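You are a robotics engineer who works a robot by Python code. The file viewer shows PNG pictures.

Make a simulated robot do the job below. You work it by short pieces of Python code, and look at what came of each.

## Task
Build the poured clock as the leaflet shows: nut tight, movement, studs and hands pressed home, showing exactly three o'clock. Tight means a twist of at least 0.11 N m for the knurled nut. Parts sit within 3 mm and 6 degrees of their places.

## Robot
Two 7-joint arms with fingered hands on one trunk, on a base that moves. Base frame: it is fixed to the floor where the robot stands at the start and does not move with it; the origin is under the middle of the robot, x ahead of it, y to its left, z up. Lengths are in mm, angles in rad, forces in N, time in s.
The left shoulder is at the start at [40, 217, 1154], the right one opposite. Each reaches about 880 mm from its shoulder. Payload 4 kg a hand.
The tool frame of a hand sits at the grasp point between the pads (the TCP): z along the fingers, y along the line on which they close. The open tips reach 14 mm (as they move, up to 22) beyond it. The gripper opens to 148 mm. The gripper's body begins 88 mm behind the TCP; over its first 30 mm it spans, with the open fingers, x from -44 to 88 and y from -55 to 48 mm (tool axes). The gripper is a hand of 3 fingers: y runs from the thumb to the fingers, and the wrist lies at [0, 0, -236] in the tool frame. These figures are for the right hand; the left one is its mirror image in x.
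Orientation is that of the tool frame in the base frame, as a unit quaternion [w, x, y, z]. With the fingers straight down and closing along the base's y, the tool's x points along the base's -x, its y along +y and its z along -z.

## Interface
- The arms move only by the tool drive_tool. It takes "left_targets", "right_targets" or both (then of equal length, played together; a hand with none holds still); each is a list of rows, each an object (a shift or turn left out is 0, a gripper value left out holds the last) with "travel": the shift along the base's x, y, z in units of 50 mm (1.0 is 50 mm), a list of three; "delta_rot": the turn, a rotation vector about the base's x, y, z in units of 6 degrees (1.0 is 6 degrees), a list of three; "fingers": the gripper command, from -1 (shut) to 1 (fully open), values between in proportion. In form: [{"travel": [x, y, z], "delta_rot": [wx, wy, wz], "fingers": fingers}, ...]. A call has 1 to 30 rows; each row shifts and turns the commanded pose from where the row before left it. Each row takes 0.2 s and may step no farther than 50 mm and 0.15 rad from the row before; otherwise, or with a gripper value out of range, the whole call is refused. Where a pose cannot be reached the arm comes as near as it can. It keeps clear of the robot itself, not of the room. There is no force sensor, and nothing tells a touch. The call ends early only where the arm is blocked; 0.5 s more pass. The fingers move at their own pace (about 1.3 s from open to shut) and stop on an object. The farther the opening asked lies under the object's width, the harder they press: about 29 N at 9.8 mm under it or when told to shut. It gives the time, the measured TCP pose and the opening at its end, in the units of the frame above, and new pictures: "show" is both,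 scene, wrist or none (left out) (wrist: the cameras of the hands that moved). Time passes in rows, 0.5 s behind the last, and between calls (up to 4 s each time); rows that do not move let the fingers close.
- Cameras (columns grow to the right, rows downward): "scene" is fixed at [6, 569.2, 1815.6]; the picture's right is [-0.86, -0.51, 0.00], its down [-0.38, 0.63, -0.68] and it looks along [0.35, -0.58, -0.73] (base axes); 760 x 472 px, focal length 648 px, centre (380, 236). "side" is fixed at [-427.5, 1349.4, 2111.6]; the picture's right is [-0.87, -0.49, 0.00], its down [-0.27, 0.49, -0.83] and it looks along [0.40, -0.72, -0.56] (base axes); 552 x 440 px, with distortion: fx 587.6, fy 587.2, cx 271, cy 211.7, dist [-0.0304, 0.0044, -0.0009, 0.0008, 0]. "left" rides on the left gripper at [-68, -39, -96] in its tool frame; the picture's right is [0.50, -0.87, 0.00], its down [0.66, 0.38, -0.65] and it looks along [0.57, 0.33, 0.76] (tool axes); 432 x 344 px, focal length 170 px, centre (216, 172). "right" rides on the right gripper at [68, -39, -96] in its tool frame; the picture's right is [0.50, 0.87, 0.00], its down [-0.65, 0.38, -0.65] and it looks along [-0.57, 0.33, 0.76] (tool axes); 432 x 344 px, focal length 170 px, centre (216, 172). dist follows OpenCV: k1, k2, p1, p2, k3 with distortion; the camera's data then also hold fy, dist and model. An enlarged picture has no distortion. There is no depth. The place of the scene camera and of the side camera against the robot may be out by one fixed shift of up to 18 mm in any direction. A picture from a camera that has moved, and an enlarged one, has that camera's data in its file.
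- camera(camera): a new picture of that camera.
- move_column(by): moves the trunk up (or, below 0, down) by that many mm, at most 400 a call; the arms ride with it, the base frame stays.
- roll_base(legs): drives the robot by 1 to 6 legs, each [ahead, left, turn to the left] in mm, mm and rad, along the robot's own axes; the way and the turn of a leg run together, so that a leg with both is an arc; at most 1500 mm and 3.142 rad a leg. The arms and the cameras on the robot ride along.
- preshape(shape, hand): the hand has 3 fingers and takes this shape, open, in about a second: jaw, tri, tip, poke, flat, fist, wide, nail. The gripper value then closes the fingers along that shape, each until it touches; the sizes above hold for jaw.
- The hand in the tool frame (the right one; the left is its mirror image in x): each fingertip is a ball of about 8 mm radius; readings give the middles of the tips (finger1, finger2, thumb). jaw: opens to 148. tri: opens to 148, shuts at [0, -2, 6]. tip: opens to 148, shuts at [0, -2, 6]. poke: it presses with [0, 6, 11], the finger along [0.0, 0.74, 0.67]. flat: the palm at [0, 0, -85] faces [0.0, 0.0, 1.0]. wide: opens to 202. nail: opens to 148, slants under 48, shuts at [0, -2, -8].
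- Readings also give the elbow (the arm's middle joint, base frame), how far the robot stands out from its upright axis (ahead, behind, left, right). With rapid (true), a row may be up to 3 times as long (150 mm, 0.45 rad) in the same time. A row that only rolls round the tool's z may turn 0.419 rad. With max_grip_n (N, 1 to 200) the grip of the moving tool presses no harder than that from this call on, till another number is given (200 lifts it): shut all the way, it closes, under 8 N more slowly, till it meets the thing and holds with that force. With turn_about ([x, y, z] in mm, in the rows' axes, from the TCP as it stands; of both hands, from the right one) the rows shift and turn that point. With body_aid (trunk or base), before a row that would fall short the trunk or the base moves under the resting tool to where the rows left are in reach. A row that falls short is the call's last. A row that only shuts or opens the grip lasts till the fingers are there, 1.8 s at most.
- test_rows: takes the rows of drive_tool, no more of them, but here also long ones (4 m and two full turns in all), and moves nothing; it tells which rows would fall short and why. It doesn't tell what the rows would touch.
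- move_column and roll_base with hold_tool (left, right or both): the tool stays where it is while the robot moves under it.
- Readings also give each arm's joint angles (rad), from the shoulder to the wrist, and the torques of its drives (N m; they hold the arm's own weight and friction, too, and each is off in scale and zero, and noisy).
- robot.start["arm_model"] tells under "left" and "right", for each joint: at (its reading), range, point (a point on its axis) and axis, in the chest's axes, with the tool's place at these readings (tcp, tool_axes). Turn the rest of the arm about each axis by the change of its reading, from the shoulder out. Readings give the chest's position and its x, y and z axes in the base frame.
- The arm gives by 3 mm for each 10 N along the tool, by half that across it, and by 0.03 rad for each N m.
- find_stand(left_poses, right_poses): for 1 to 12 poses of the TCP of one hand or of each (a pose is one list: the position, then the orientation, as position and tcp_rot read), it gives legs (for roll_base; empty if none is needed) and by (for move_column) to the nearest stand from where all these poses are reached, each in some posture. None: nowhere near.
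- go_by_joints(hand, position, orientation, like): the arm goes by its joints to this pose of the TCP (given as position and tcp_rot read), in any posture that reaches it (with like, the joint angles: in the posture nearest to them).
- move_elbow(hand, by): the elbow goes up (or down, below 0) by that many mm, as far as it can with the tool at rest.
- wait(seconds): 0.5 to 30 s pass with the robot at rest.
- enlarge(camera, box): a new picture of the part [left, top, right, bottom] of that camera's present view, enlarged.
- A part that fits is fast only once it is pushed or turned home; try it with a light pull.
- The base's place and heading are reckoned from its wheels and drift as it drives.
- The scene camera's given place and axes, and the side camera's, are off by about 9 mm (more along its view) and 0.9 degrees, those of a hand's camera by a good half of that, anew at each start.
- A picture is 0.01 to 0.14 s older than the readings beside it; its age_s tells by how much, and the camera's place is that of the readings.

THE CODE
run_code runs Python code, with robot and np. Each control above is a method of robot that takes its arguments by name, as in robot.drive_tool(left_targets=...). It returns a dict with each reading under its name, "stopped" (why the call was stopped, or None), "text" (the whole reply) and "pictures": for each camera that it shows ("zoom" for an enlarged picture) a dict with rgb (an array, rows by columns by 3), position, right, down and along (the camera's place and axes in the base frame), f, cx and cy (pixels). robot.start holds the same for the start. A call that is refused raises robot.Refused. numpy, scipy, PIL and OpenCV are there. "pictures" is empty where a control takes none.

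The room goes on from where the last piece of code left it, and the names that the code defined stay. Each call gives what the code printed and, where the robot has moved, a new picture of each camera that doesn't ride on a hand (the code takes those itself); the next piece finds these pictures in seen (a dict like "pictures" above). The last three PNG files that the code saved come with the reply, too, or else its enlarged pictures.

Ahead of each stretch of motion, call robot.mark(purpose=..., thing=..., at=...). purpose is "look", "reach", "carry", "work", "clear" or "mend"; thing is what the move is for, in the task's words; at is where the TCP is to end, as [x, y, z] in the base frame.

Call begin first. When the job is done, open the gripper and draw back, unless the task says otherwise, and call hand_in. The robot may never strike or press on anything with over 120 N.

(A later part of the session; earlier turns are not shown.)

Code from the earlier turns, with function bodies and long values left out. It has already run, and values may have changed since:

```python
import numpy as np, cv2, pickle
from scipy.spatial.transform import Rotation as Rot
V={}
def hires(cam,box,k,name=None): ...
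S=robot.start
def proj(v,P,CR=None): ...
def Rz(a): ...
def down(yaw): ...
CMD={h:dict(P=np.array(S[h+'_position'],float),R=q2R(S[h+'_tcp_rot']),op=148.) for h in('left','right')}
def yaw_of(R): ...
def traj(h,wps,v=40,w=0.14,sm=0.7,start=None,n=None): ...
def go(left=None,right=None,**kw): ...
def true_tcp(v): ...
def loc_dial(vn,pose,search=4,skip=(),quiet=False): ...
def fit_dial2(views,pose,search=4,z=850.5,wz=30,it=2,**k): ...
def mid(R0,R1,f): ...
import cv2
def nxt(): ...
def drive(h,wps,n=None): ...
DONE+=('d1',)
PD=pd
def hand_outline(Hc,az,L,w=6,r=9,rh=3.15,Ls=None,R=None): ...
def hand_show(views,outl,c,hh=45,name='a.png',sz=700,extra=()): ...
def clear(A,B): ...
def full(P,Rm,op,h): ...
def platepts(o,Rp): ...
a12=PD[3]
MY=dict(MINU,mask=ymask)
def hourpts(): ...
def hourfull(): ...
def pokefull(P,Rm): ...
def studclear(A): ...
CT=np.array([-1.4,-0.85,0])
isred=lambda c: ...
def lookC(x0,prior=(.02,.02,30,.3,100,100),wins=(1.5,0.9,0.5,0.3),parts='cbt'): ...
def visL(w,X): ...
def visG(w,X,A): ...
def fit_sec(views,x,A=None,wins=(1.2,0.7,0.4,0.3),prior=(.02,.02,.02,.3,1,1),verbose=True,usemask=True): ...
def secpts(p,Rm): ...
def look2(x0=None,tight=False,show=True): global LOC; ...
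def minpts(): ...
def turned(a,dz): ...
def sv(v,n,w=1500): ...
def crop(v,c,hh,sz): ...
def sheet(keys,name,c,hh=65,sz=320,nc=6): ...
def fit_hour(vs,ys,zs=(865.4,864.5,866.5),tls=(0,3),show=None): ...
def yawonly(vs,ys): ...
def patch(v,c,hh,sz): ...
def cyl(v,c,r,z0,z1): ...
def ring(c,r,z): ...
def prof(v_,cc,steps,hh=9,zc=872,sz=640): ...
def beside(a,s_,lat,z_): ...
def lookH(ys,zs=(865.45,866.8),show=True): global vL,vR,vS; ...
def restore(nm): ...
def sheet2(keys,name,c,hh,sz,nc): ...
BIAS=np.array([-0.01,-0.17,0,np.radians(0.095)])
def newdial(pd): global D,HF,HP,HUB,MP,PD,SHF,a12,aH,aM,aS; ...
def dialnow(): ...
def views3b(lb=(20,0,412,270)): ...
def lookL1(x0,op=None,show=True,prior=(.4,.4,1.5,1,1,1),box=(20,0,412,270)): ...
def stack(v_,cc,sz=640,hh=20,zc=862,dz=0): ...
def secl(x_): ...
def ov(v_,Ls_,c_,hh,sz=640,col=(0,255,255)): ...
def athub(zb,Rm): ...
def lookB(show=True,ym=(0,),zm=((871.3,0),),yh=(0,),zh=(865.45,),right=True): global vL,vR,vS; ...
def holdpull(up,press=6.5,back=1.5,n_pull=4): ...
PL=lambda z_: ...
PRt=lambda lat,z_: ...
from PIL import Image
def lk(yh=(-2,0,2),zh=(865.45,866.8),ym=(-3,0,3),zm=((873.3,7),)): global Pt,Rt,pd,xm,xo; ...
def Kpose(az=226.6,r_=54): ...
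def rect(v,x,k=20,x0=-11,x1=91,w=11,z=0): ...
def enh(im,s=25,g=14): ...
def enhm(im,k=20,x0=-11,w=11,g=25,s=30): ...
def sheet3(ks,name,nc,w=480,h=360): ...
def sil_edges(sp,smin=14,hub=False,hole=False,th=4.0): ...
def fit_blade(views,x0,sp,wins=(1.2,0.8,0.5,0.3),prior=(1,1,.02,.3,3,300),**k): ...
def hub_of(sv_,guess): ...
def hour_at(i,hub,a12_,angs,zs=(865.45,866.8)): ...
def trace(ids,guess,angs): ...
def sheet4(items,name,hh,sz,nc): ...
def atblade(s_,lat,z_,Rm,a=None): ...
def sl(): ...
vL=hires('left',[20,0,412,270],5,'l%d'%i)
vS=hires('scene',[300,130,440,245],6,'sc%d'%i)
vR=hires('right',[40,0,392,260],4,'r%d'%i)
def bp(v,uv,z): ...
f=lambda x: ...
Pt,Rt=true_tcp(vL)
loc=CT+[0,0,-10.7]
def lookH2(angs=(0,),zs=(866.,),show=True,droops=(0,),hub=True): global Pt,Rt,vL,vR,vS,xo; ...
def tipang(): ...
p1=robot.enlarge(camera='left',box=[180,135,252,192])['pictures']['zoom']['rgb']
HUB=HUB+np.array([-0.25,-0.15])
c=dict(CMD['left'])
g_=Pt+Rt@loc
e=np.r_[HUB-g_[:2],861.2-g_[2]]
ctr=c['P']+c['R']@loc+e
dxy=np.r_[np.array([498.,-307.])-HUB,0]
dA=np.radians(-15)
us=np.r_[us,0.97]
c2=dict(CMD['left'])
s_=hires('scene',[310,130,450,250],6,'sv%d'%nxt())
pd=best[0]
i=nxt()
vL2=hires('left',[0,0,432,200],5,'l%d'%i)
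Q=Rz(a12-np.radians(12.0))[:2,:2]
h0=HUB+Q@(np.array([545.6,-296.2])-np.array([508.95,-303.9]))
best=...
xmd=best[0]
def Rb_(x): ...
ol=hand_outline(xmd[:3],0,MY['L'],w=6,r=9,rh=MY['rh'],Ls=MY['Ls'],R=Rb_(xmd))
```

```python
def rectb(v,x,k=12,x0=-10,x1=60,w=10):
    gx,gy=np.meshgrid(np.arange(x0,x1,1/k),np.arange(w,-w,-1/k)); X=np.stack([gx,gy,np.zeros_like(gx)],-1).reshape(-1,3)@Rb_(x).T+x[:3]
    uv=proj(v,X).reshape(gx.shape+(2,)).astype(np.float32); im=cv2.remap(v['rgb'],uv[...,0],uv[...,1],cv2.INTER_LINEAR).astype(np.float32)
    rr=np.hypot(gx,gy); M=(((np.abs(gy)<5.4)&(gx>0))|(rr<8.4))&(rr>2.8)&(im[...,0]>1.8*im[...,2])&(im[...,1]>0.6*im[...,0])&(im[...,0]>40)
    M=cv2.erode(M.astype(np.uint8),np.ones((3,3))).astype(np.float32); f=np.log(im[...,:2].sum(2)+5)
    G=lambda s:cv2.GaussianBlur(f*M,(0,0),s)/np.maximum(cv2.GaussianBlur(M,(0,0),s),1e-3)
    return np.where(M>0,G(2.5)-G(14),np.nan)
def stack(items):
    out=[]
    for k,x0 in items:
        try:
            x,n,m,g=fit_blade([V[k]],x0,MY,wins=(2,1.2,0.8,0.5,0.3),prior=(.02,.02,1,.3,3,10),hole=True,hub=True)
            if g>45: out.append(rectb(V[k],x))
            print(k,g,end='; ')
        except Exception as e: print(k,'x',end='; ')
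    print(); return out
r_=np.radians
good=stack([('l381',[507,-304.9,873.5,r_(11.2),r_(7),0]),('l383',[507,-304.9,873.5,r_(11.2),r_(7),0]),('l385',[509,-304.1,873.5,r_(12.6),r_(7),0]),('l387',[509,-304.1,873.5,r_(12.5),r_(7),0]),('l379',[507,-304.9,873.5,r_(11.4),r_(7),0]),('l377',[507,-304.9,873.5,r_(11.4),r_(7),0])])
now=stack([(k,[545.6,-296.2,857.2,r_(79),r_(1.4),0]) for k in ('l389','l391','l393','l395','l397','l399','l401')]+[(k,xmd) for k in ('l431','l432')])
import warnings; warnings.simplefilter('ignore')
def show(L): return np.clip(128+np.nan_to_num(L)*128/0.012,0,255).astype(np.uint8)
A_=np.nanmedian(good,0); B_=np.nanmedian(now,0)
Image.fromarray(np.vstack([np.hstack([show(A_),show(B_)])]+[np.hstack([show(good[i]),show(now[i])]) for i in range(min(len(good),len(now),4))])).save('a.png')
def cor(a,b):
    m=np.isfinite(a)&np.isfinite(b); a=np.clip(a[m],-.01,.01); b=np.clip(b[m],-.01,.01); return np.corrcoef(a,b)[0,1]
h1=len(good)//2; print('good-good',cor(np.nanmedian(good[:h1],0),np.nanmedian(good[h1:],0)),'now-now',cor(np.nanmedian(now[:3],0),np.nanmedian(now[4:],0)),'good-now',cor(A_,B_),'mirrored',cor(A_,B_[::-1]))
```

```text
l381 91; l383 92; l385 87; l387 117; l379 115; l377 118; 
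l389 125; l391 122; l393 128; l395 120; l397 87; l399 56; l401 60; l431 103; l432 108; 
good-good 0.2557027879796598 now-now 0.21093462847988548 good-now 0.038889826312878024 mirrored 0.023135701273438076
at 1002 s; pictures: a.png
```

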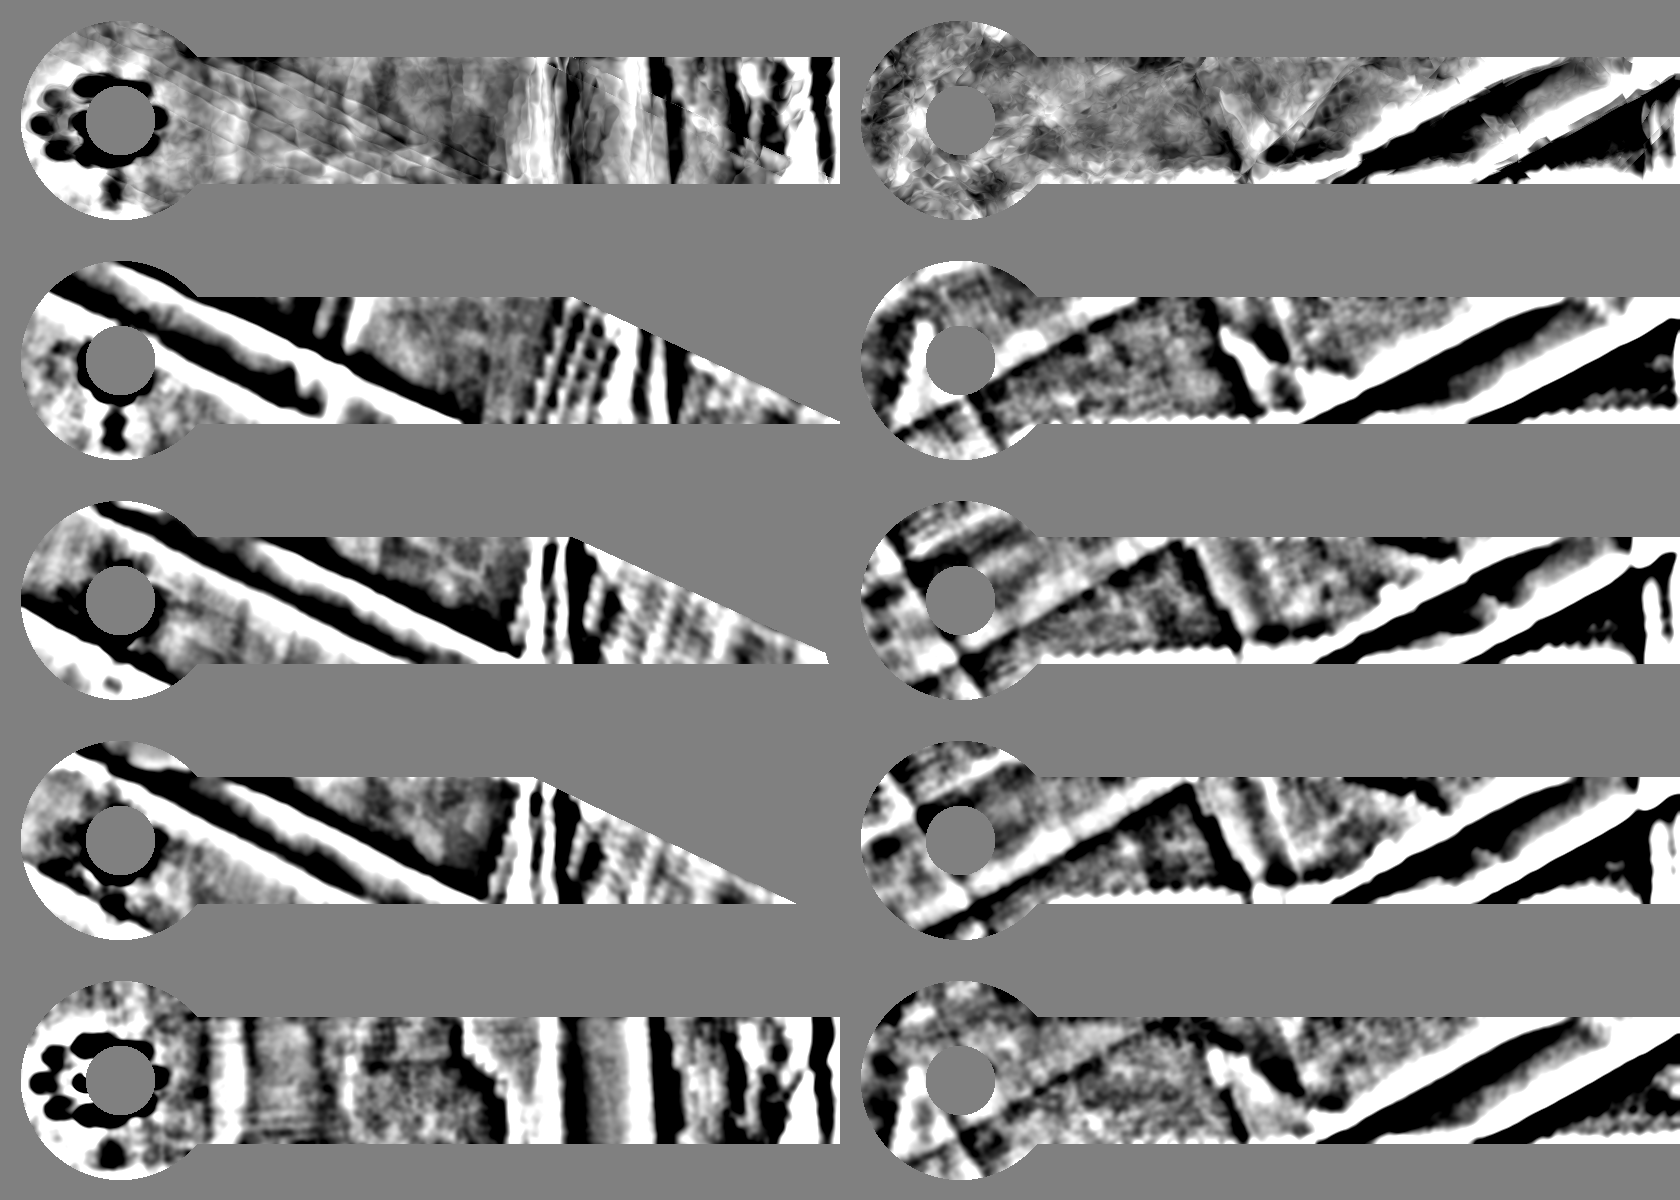

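```python
aH=a12-np.radians(88.4); HUB=HUB+np.array([-0.2,-0.1]); SHF=HUB.copy(); HF=hourfull(); HP=hourpts()
SHA=(np.array([np.r_[HUB,z_] for z_ in np.arange(866,877.5,1)]),np.full(12,2.))
NUT=(np.array([np.r_[HUB+12.3*np.array([np.cos(a),np.sin(a)]),z_] for a in np.arange(0,6.28,0.1) for z_ in (859.9,857)]),np.zeros(126))
cL=dict(CMD['left']); dRl=cL['R']@Rt.T; offL=np.array([-0.4,-0.6,0.4]); Rm1=down(np.degrees(xmd[3])+30); RH_=pokefull(*true_tcp(vR))
def at(p,z_,Rm): return np.r_[p[:2],z_]-Rm@loc
wl=[dict(P=cL['P']+[1.5,0.8,8],R=cL['R'],op=28,v=8),dict(P=cL['P']+[3,1,22],R=mid(cL['R'],dRl@Rm1,0.08),op=28,v=14),dict(P=at(xmd[:2]-[4,0.5],888,Rm1)+offL,R=dRl@mid(Rm1,Rt,0.1),op=27,v=14),dict(P=at(xmd,878,Rm1)+offL,R=dRl@Rm1,op=27,v=10),dict(P=at(xmd,863,Rm1)+offL,R=dRl@Rm1,op=27,v=8)]
tl=traj('left',wl,sm=0.6); ms=[]; PMd=platepts(xmd[:3],Rb_(xmd))
for l in tl:
    Rl_=dRl.T@l['R']; A_=full(l['P']-offL+Rl_@CT,Rl_,l['op'],'left'); ms.append((clear(A_,HF),clear(A_,SHA),clear(A_,RH_),studclear(A_),clear(A_,PMd)))
print(len(tl),np.min(ms[1:],0).round(1)); A_=full(at(xmd,858.6,Rm1)+Rm1@CT,Rm1,27,'left'); print(clear(A_,HF),studclear(A_),clear(A_,NUT))
def lookM(x0,show=True,wins=(2,1.2,0.8,0.5,0.3),prior=(.02,.02,.05,.3,1,2),dys=(0,),dzs=(0,),dps=(0,),right=True,dial=True):
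    global vL,vR,vS,Pt,Rt
    if dial:
        s_=hires('scene',[305,130,445,245],6,'sv%d'%nxt()); pd=PD.copy(); pd[:4]+=BIAS*[1,1,0,1]
        for _ in range(2): pd,res,n=fit_dial2([s_],pd,z=850.47,skip=DONE)
        print('scene: moved',pd[:2]-BIAS[:2]-PD[:2],'%.2f deg'%np.degrees(pd[3]-BIAS[3]-PD[3]),n)
        if n[0]>=6 and (np.linalg.norm(pd[:2]-BIAS[:2]-PD[:2])>0.5 or abs(pd[3]-BIAS[3]-PD[3])>0.006): newdial(pd)
    else: s_=hires('scene',[320,135,440,225],6)
    i=nxt(); vL=hires('left',[20,0,412,270],5,'l%d'%i); loc_dial('l%d'%i,PD,skip=DONE); vS=V['sc%d'%i]=s_; vs=[vL,vS]
    if right: vR=hires('right',[40,0,392,240],4,'r%d'%i); loc_dial('r%d'%i,PD,skip=DONE); vs.append(vR)
    Pt,Rt=true_tcp(vL); best=None
    for dy in dys:
      for dz in dzs:
        for dp in dps:
            x,n,m,g=fit_blade(vs,np.array(x0,float)+[0,0,dz,np.radians(dy),np.radians(dp),0],MY,wins=wins,prior=prior,hole=True,hub=True)
            if best is None or g>best[3]: best=(x,n,m,g)
    x=best[0]; g_=Pt+Rt@loc
    print('minute',x[:3].round(2),'-hub',(x[:2]-HUB).round(2),'from12 %.1f droop %.1f roll %.1f'%(np.degrees(a12-x[3]),np.degrees(x[4]),np.degrees(x[5])),best[1],'%.3f'%best[2],best[3])
    print('grip centre - its hub',(g_-x[:3]).round(2),'ball z %.2f'%g_[2],'yaw-blade %.1f'%(yaw_of(Rt)-np.degrees(x[3])),'cmd-true',CMD['left']['P']-Pt,'op',S['left_opening'],'t',S['t'])
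    if show:
        ol=hand_outline(x[:3],0,MY['L'],w=6,r=9,rh=MY['rh'],Ls=MY['Ls'],R=Rb_(x)); hand_show(vs,ol,x[:3]+Rb_(x)@[18,0,0],50,'a.png',650); hand_show(vs,[],x[:3],20,'b.png',650)
    return x
if np.min(ms[1:])>0:
    robot.mark(purpose='reach',thing='minute hand',at=at(xmd,858.6,Rm1).tolist())
    go(left=tl); xm=lookM(xmd)
```

```text
12 [ 4.1  8.9 40.6 12.5  5.7]
2.0382306412703475 10.269183996345227 6.318191600990819
scene: moved [0.03 0.02] -0.01 deg [14]
l434 n 25 med 0.05 max 1.09 e [ 1.05 -1.5  -0.13 -1.51  0.91 -3.16]
r434 n 17 med 0.06 max 1.66 e [-1.04  2.29  1.4  -0.83  1.35 -2.7 ]
minute [ 536.93 -300.05  857.4 ] -hub [35.16  5.37] from12 -67.1 droop 1.9 roll 1.5 [131, 37, 70] 0.091 185
grip centre - its hub [ 0.25 -0.96  5.52] ball z 862.91 yaw-blade 29.7 cmd-true [-0.62  0.19  0.49] op 27.2 t 1004.8
at 1005 s; pictures: scene, side, a.png, b.png
```

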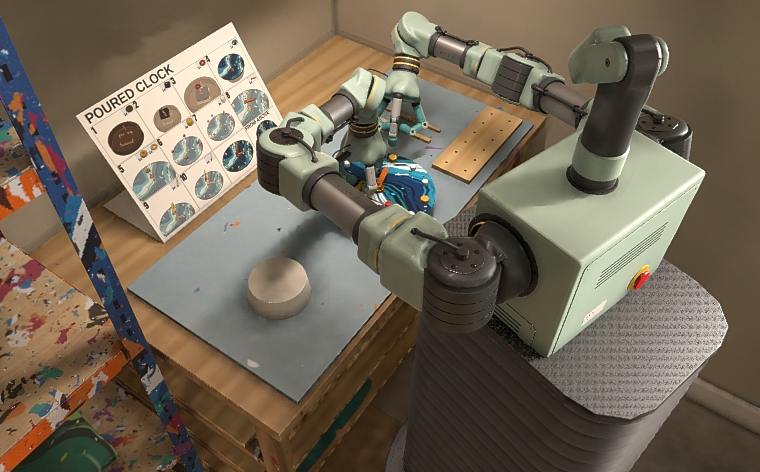

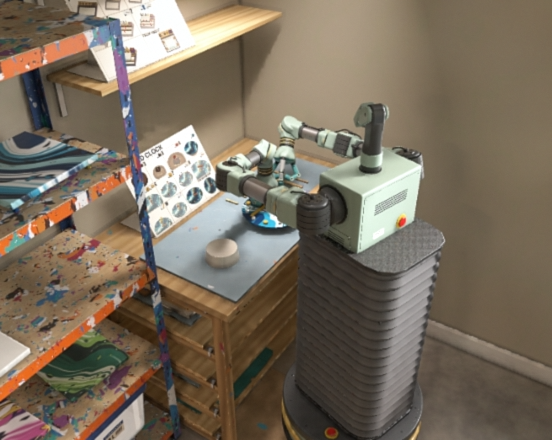

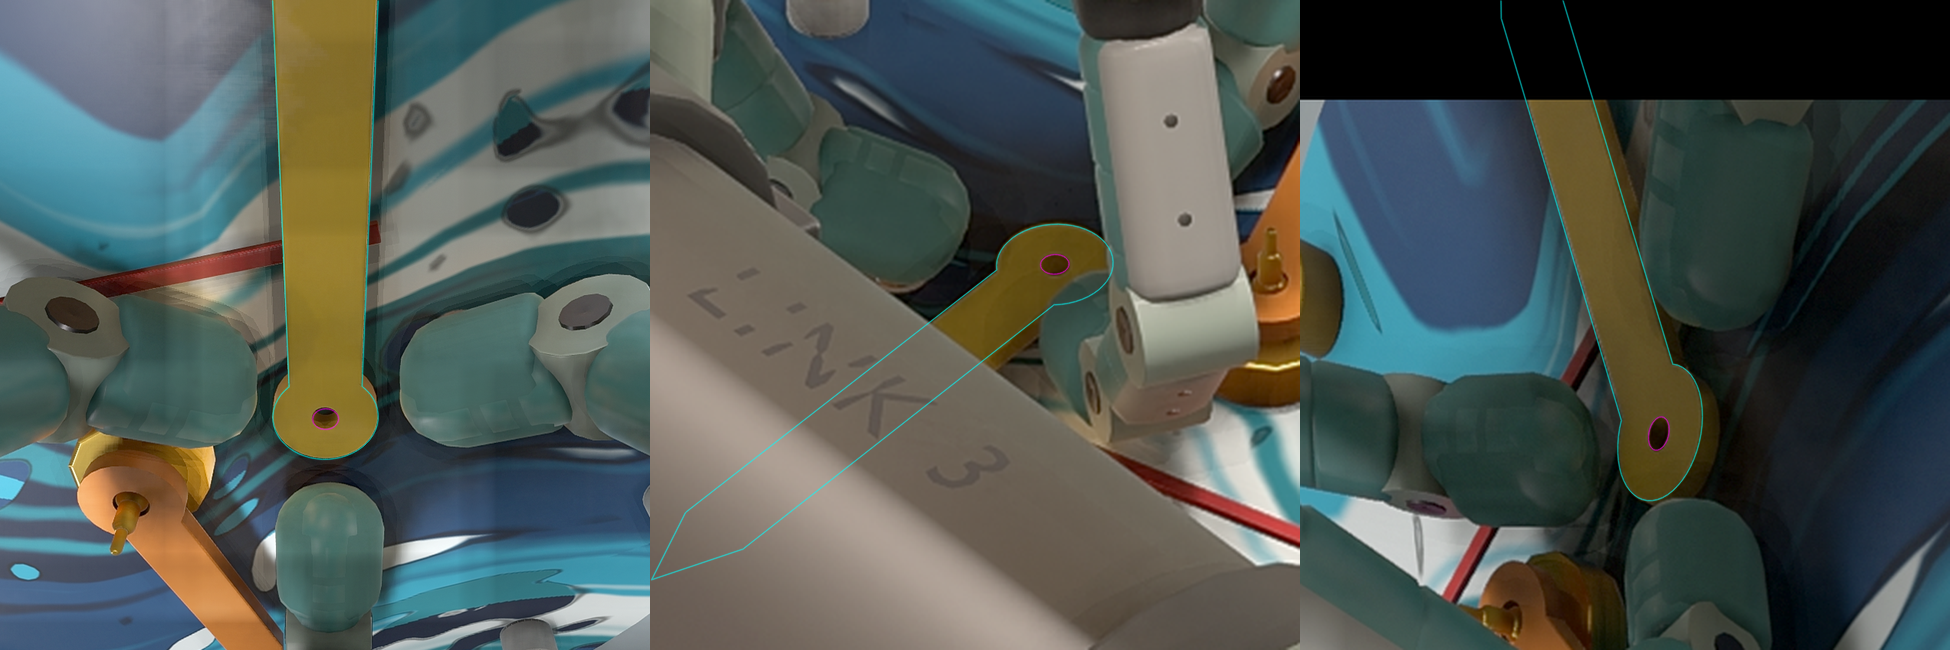

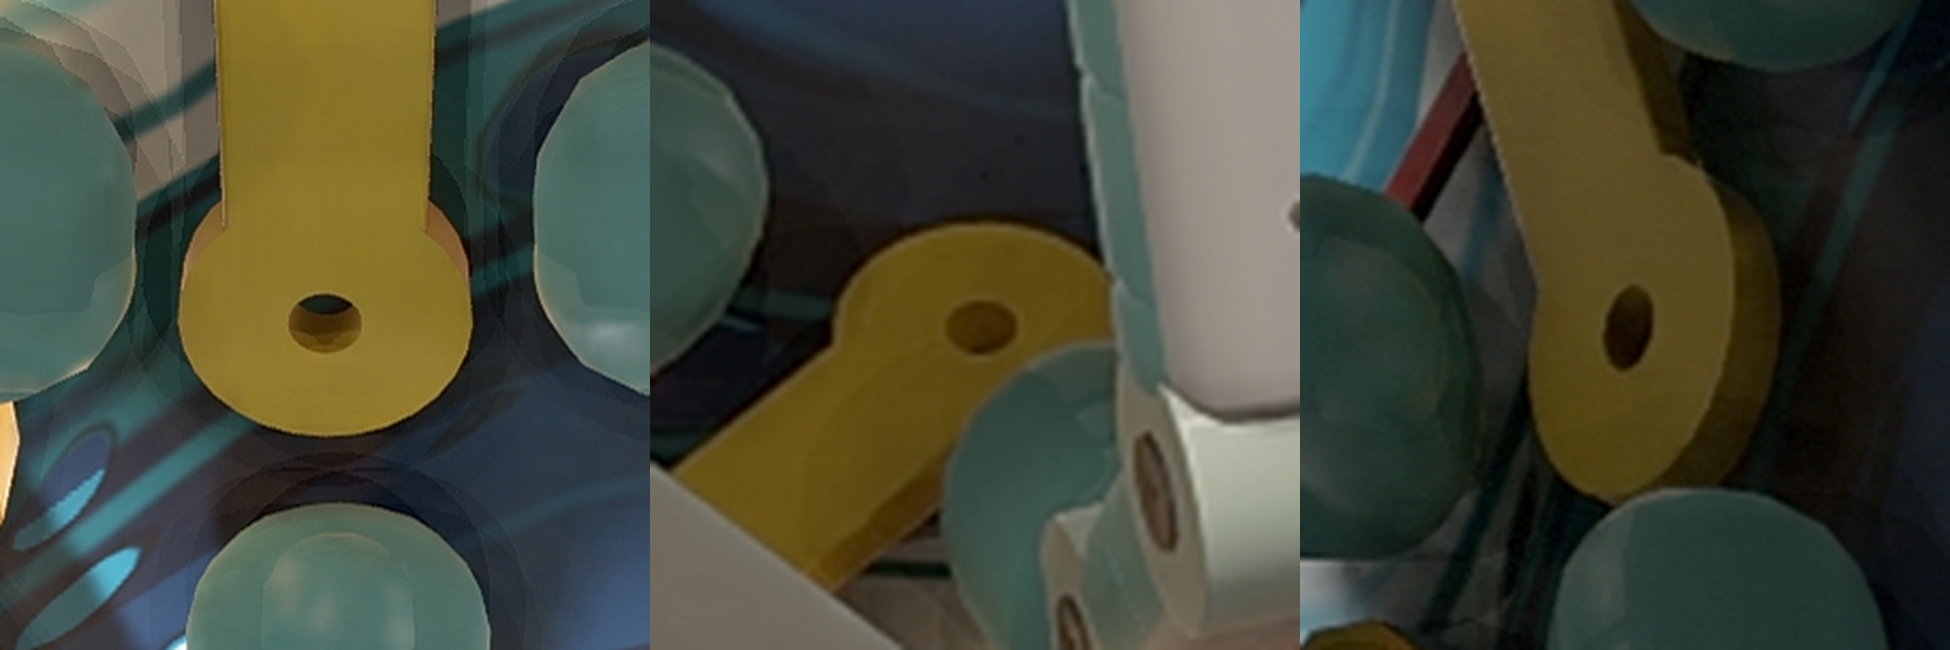

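```python
c=dict(CMD['left']); g_=Pt+Rt@loc; e=np.r_[xm[:2]-g_[:2],858.0-g_[2]]; print(e)
robot.mark(purpose='reach',thing='minute hand',at=(Pt+e).tolist())
drive('left',[dict(P=c['P']+e*[u,u,w_],R=c['R'],op=o) for u,w_,o in ((0.8,0.45,24),(1,0.85,23.5),(1,1,23))],n=4)
drive('left',[dict(P=c['P']+e+[0,0,z_],R=c['R'],op=9) for z_ in (-0.2,-0.5,-0.5,-0.5,-0.5)],n=4); print(S['left_opening'],S['left_fingertips'])
robot.mark(purpose='carry',thing='minute hand',at=(Pt+e+[0,0,9]).tolist())
drive('left',[dict(P=c['P']+e+[0,0,z_],R=c['R'],op=9) for z_ in (1.5,5,9)]); print(S['left_opening'],S['left_fingertips'])
x0=xm.copy(); x0[2]+=8.5
xm=lookM(x0,dzs=(-2,0,1.5),dps=(0,4))
```

```text
[-0.25  0.96 -4.91]
14.6 [[-13.1, 6.6, -9.0], [11.5, 7.3, -8.5], [0.6, -14.5, -8.4]]
13.4 [[-13.4, 8.3, -9.1], [11.5, 7.3, -8.5], [0.6, -14.5, -8.4]]
scene: moved [ 0.14 -0.17] 0.19 deg [13]
l436 n 26 med 0.06 max 1.06 e [ 1.07 -0.6  -0.67 -0.59 -0.18 -4.31]
r436 n 19 med 0.06 max 1.74 e [-1.4   2.13  1.48 -1.29  1.61 -5.35]
minute [ 535.93 -300.94  862.94] -hub [34.15  4.48] from12 -65.6 droop -2.3 roll -4.6 [120, 34, 52] 0.075 147
grip centre - its hub [0.38 0.59 3.91] ball z 866.85 yaw-blade 31.1 cmd-true [-0.    0.49  0.64] op 13.4 t 1008.4
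at 1008 s; pictures: scene, side, a.png, b.png
```

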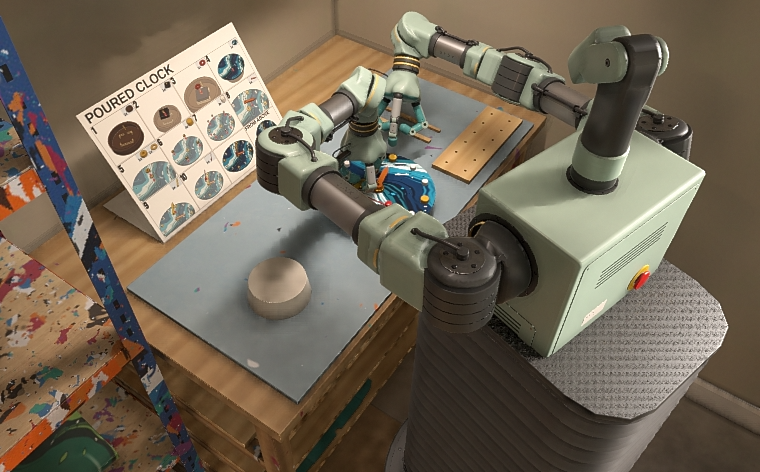

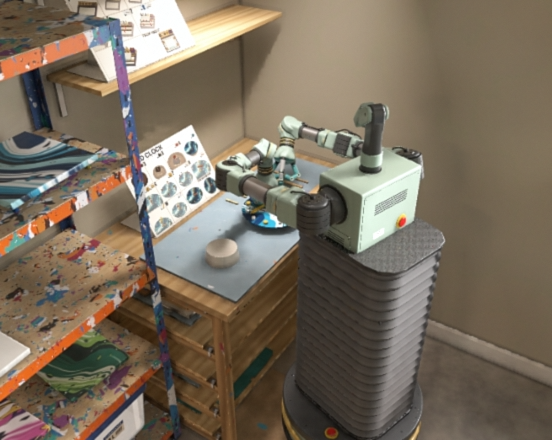

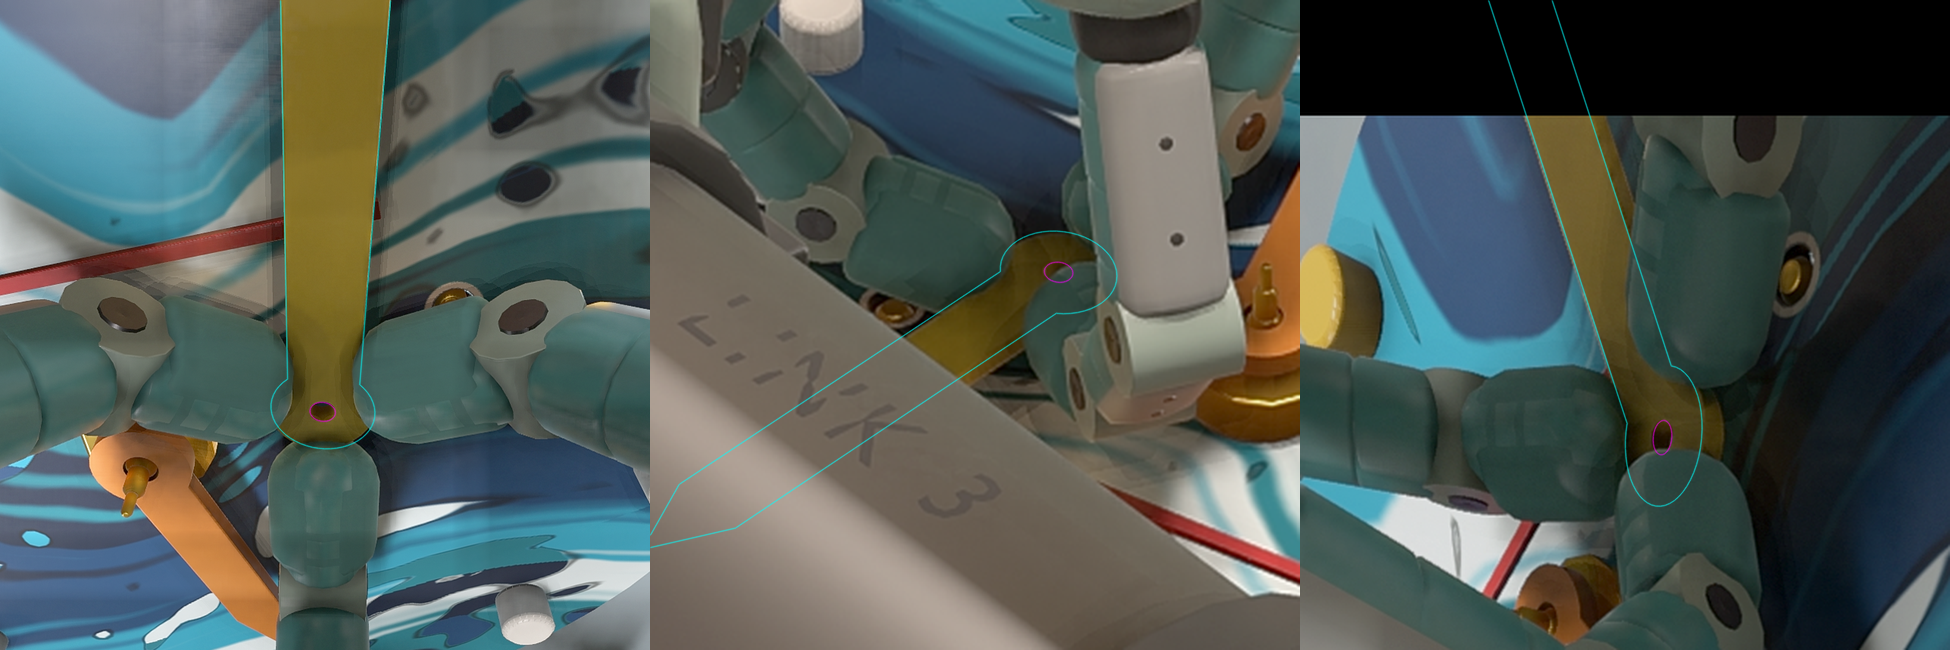

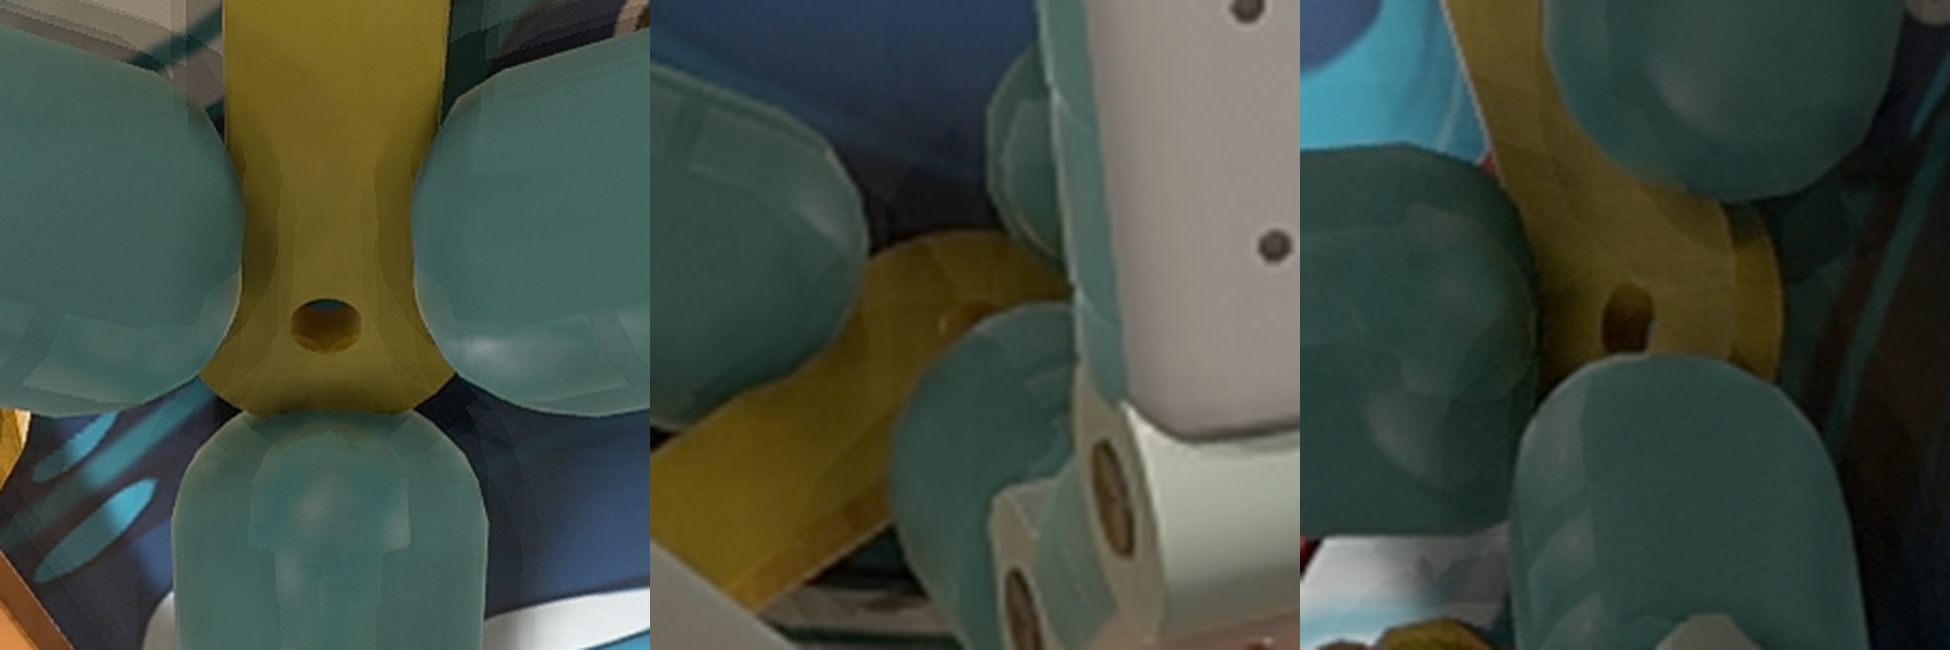

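```python
c=dict(CMD['left']); hubT=Rt.T@(xm[:3]-Pt); RT_=Rt.T@Rb_(xm); dRl=c['R']@Rt.T; off0=c['P']-Pt; off1=np.array([-0.4,-1.4,0.2])
Rg=Rz(a12)@Rot.from_euler('ZYX',[0,0,np.radians(-1)]).as_matrix()@RT_.T
def hold(p,Rm,off): return dict(P=np.array(p)-Rm@hubT+off,R=dRl@Rm,op=9)
p0=xm[:3]; p1=np.r_[HUB,883.0]
w=[dict(hold(p0+[0,0,12],mid(Rt,Rg,0.12),off0),v=12),dict(hold(np.r_[p0[:2]*0.8+p1[:2]*0.2,885.5],mid(Rt,Rg,0.36),off0),v=14),dict(hold(np.r_[p1[:2],886],mid(Rt,Rg,0.96),off1),v=14),dict(hold(p1,Rg,off1),v=5)]
tl=traj('left',w,sm=0.5); print(len(tl))
ms=[]
for l in tl:
    Rl_=dRl.T@l['R']; Pl_=l['P']-off1; A_=full(Pl_+Rl_@CT,Rl_,13.5,'left'); M_=platepts(Pl_+Rl_@hubT,Rl_@RT_); ms.append((clear(A_,SHA),clear(A_,HF),clear(M_,SHA)))
print(np.round(ms,1).T)
if np.min(ms,0)[:2].min()>0.5:
    robot.mark(purpose='carry',thing='minute hand',at=(tl[-1]['P']-off1).tolist())
    drive('left',[dict(t_,op=9) for t_ in tl],n=2.5); print(S['left_opening'],S['left_fingertips'])
    xm=lookM(np.r_[p1,a12,0,0],dzs=(-1.5,0),dys=(-2,0,2),dial=False)
```

```text
10
[[18.5 19.  15.8 12.5  8.   4.9  4.4  6.5  7.9  7.4]
 [11.1 15.4 17.5 17.9 16.8 16.8 16.8 16.7 14.1 12.5]
 [23.7 22.4 19.4 15.8 11.   6.2  2.8  2.8  1.  -0.6]]
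13.3 [[-13.5, 6.6, -7.8], [11.5, 7.3, -8.5], [0.6, -14.5, -8.4]]
l437 n 19 med 0.07 max 0.52 e [ 0.45 -0.38  0.32 -3.71  0.16 -4.83]
r437 n 26 med 0.05 max 1.59 e [-1.45  2.05  1.42 -1.2   1.73 -5.4 ]
minute [ 501.81 -305.21  881.05] -hub [0.04 0.21] from12 -1.3 droop -1.0 roll 5.3 [123, 23, 35] 0.048 140
grip centre - its hub [ 0.14 -0.26  6.18] ball z 887.23 yaw-blade 30.0 cmd-true [ 0.29 -1.64 -0.16] op 13.3 t 1010.9
at 1011 s; pictures: scene, side, a.png, b.png
```

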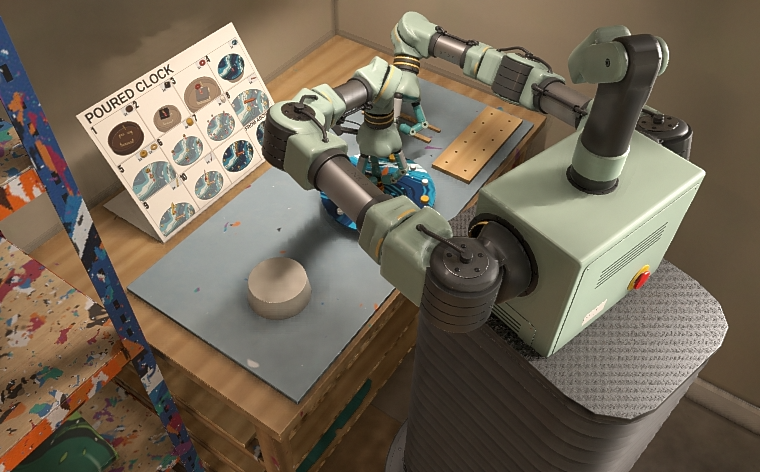

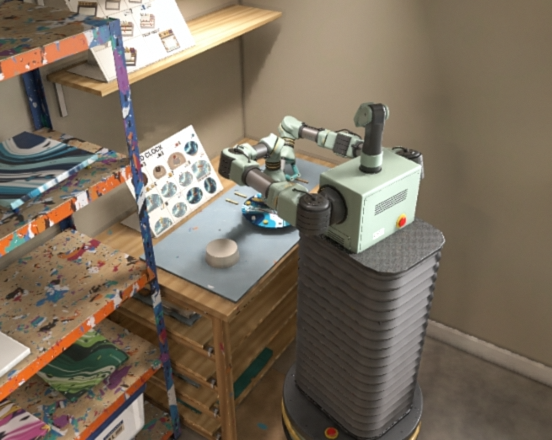

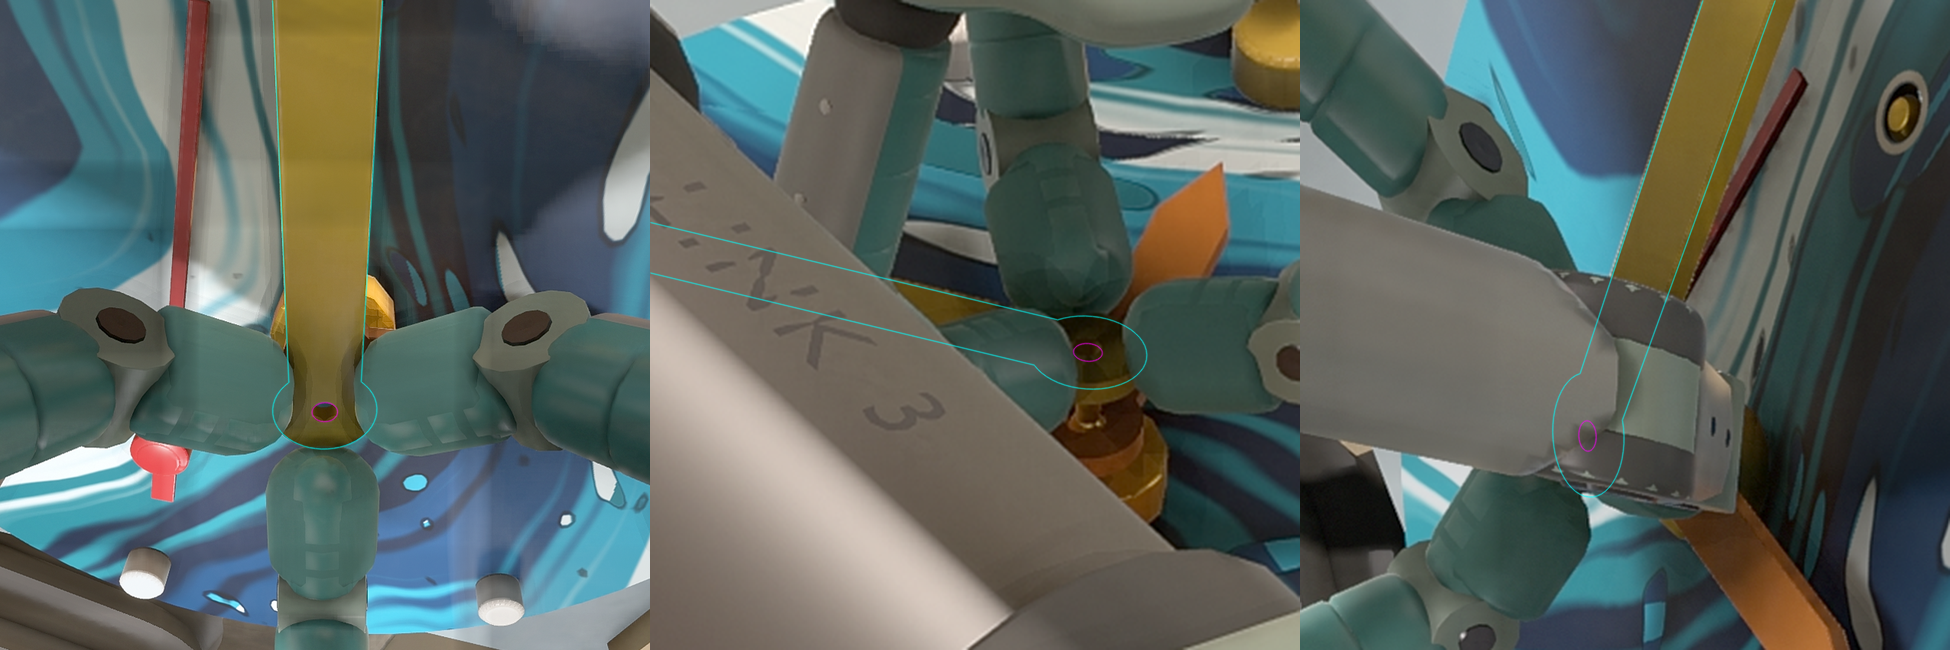

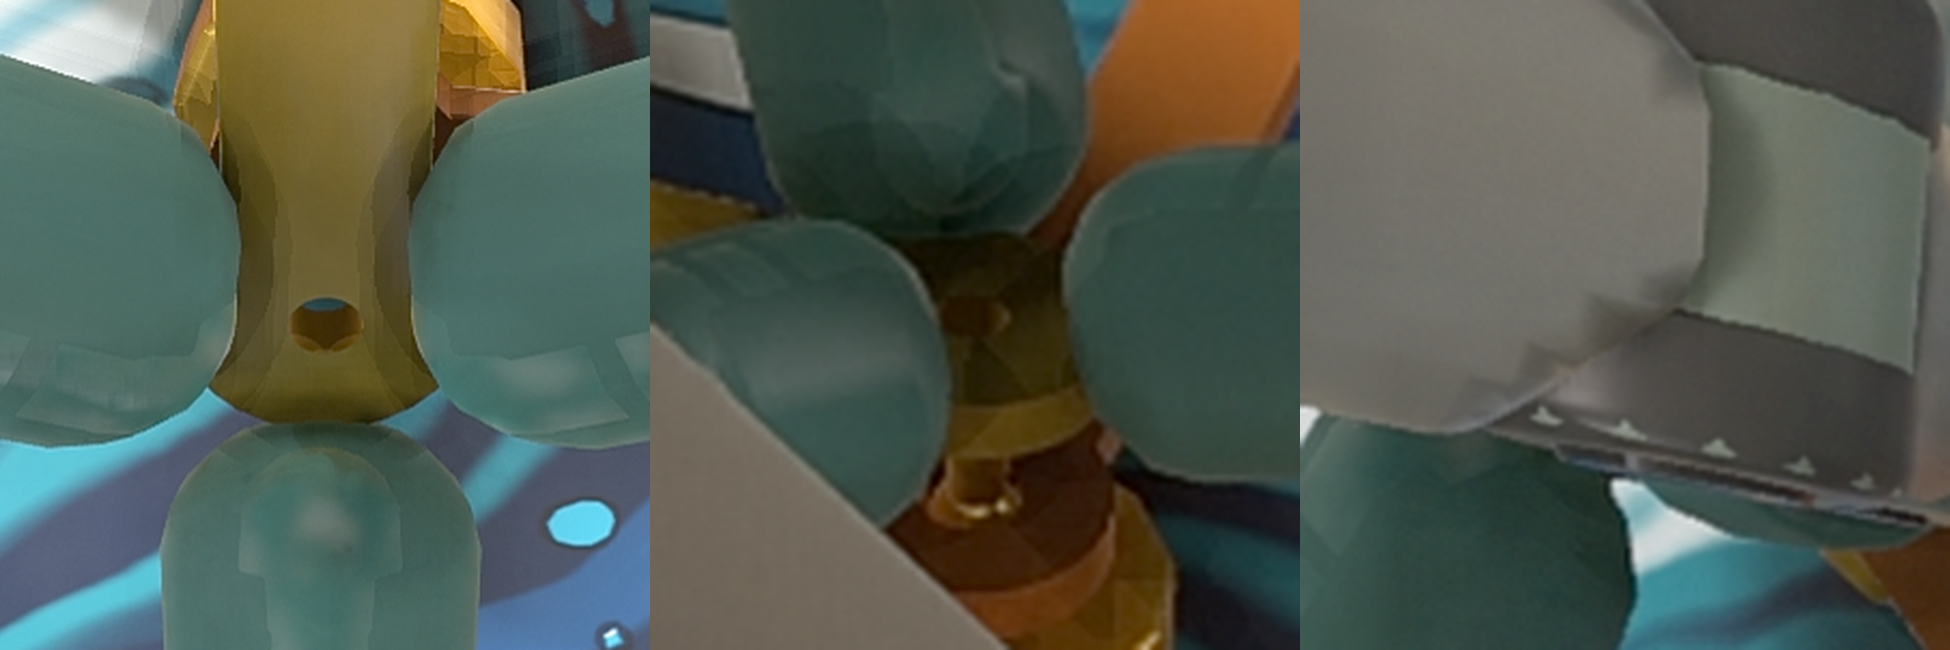

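```python
c=dict(CMD['left']); Rg_=Rz(a12)@Rot.from_euler('ZYX',[0,0,np.radians(2)]).as_matrix(); dR=Rg_@Rb_(xm).T; off=c['P']-Pt; e=np.r_[HUB-xm[:2],0]
ws=[]
for u,z_ in ((0.3,2.0),(0.7,4.0),(1,5.5),(1,6.6)):
    Q=mid(np.eye(3),dR,u); ws.append(dict(P=xm[:3]+e*u-[0,0,z_]+Q@(Pt-xm[:3])+off,R=Q@c['R'],op=9))
robot.mark(purpose='carry',thing='minute hand',at=(ws[-1]['P']-off).tolist())
drive('left',ws); print(S['left_opening'],S['left_fingertips'])
xm=lookM(np.r_[HUB,874.3,a12,0,0],dzs=(-1,0.5,2),dys=(-2,0,2),dps=(0,4),dial=False)
```

```text
13.0 [[-13.5, 6.6, -7.8], [11.0, 6.4, -8.0], [0.6, -14.5, -8.4]]
l438 n 18 med 0.05 max 0.41 e [-1.22 -0.79  0.6  -1.8  -0.57 -4.35]
r438 n 26 med 0.05 max 1.66 e [-1.5   2.18  1.53 -1.49  1.58 -5.36]
minute [ 502.44 -305.74  875.54] -hub [ 0.66 -0.33] from12 -0.1 droop 0.8 roll -4.2 [106, 33, 59] 0.054 155
grip centre - its hub [-0.55 -0.15  5.37] ball z 880.91 yaw-blade 29.9 cmd-true [ 0.34 -1.02 -0.45] op 13.0 t 1012.1
at 1012 s; pictures: scene, side, a.png, b.png
```

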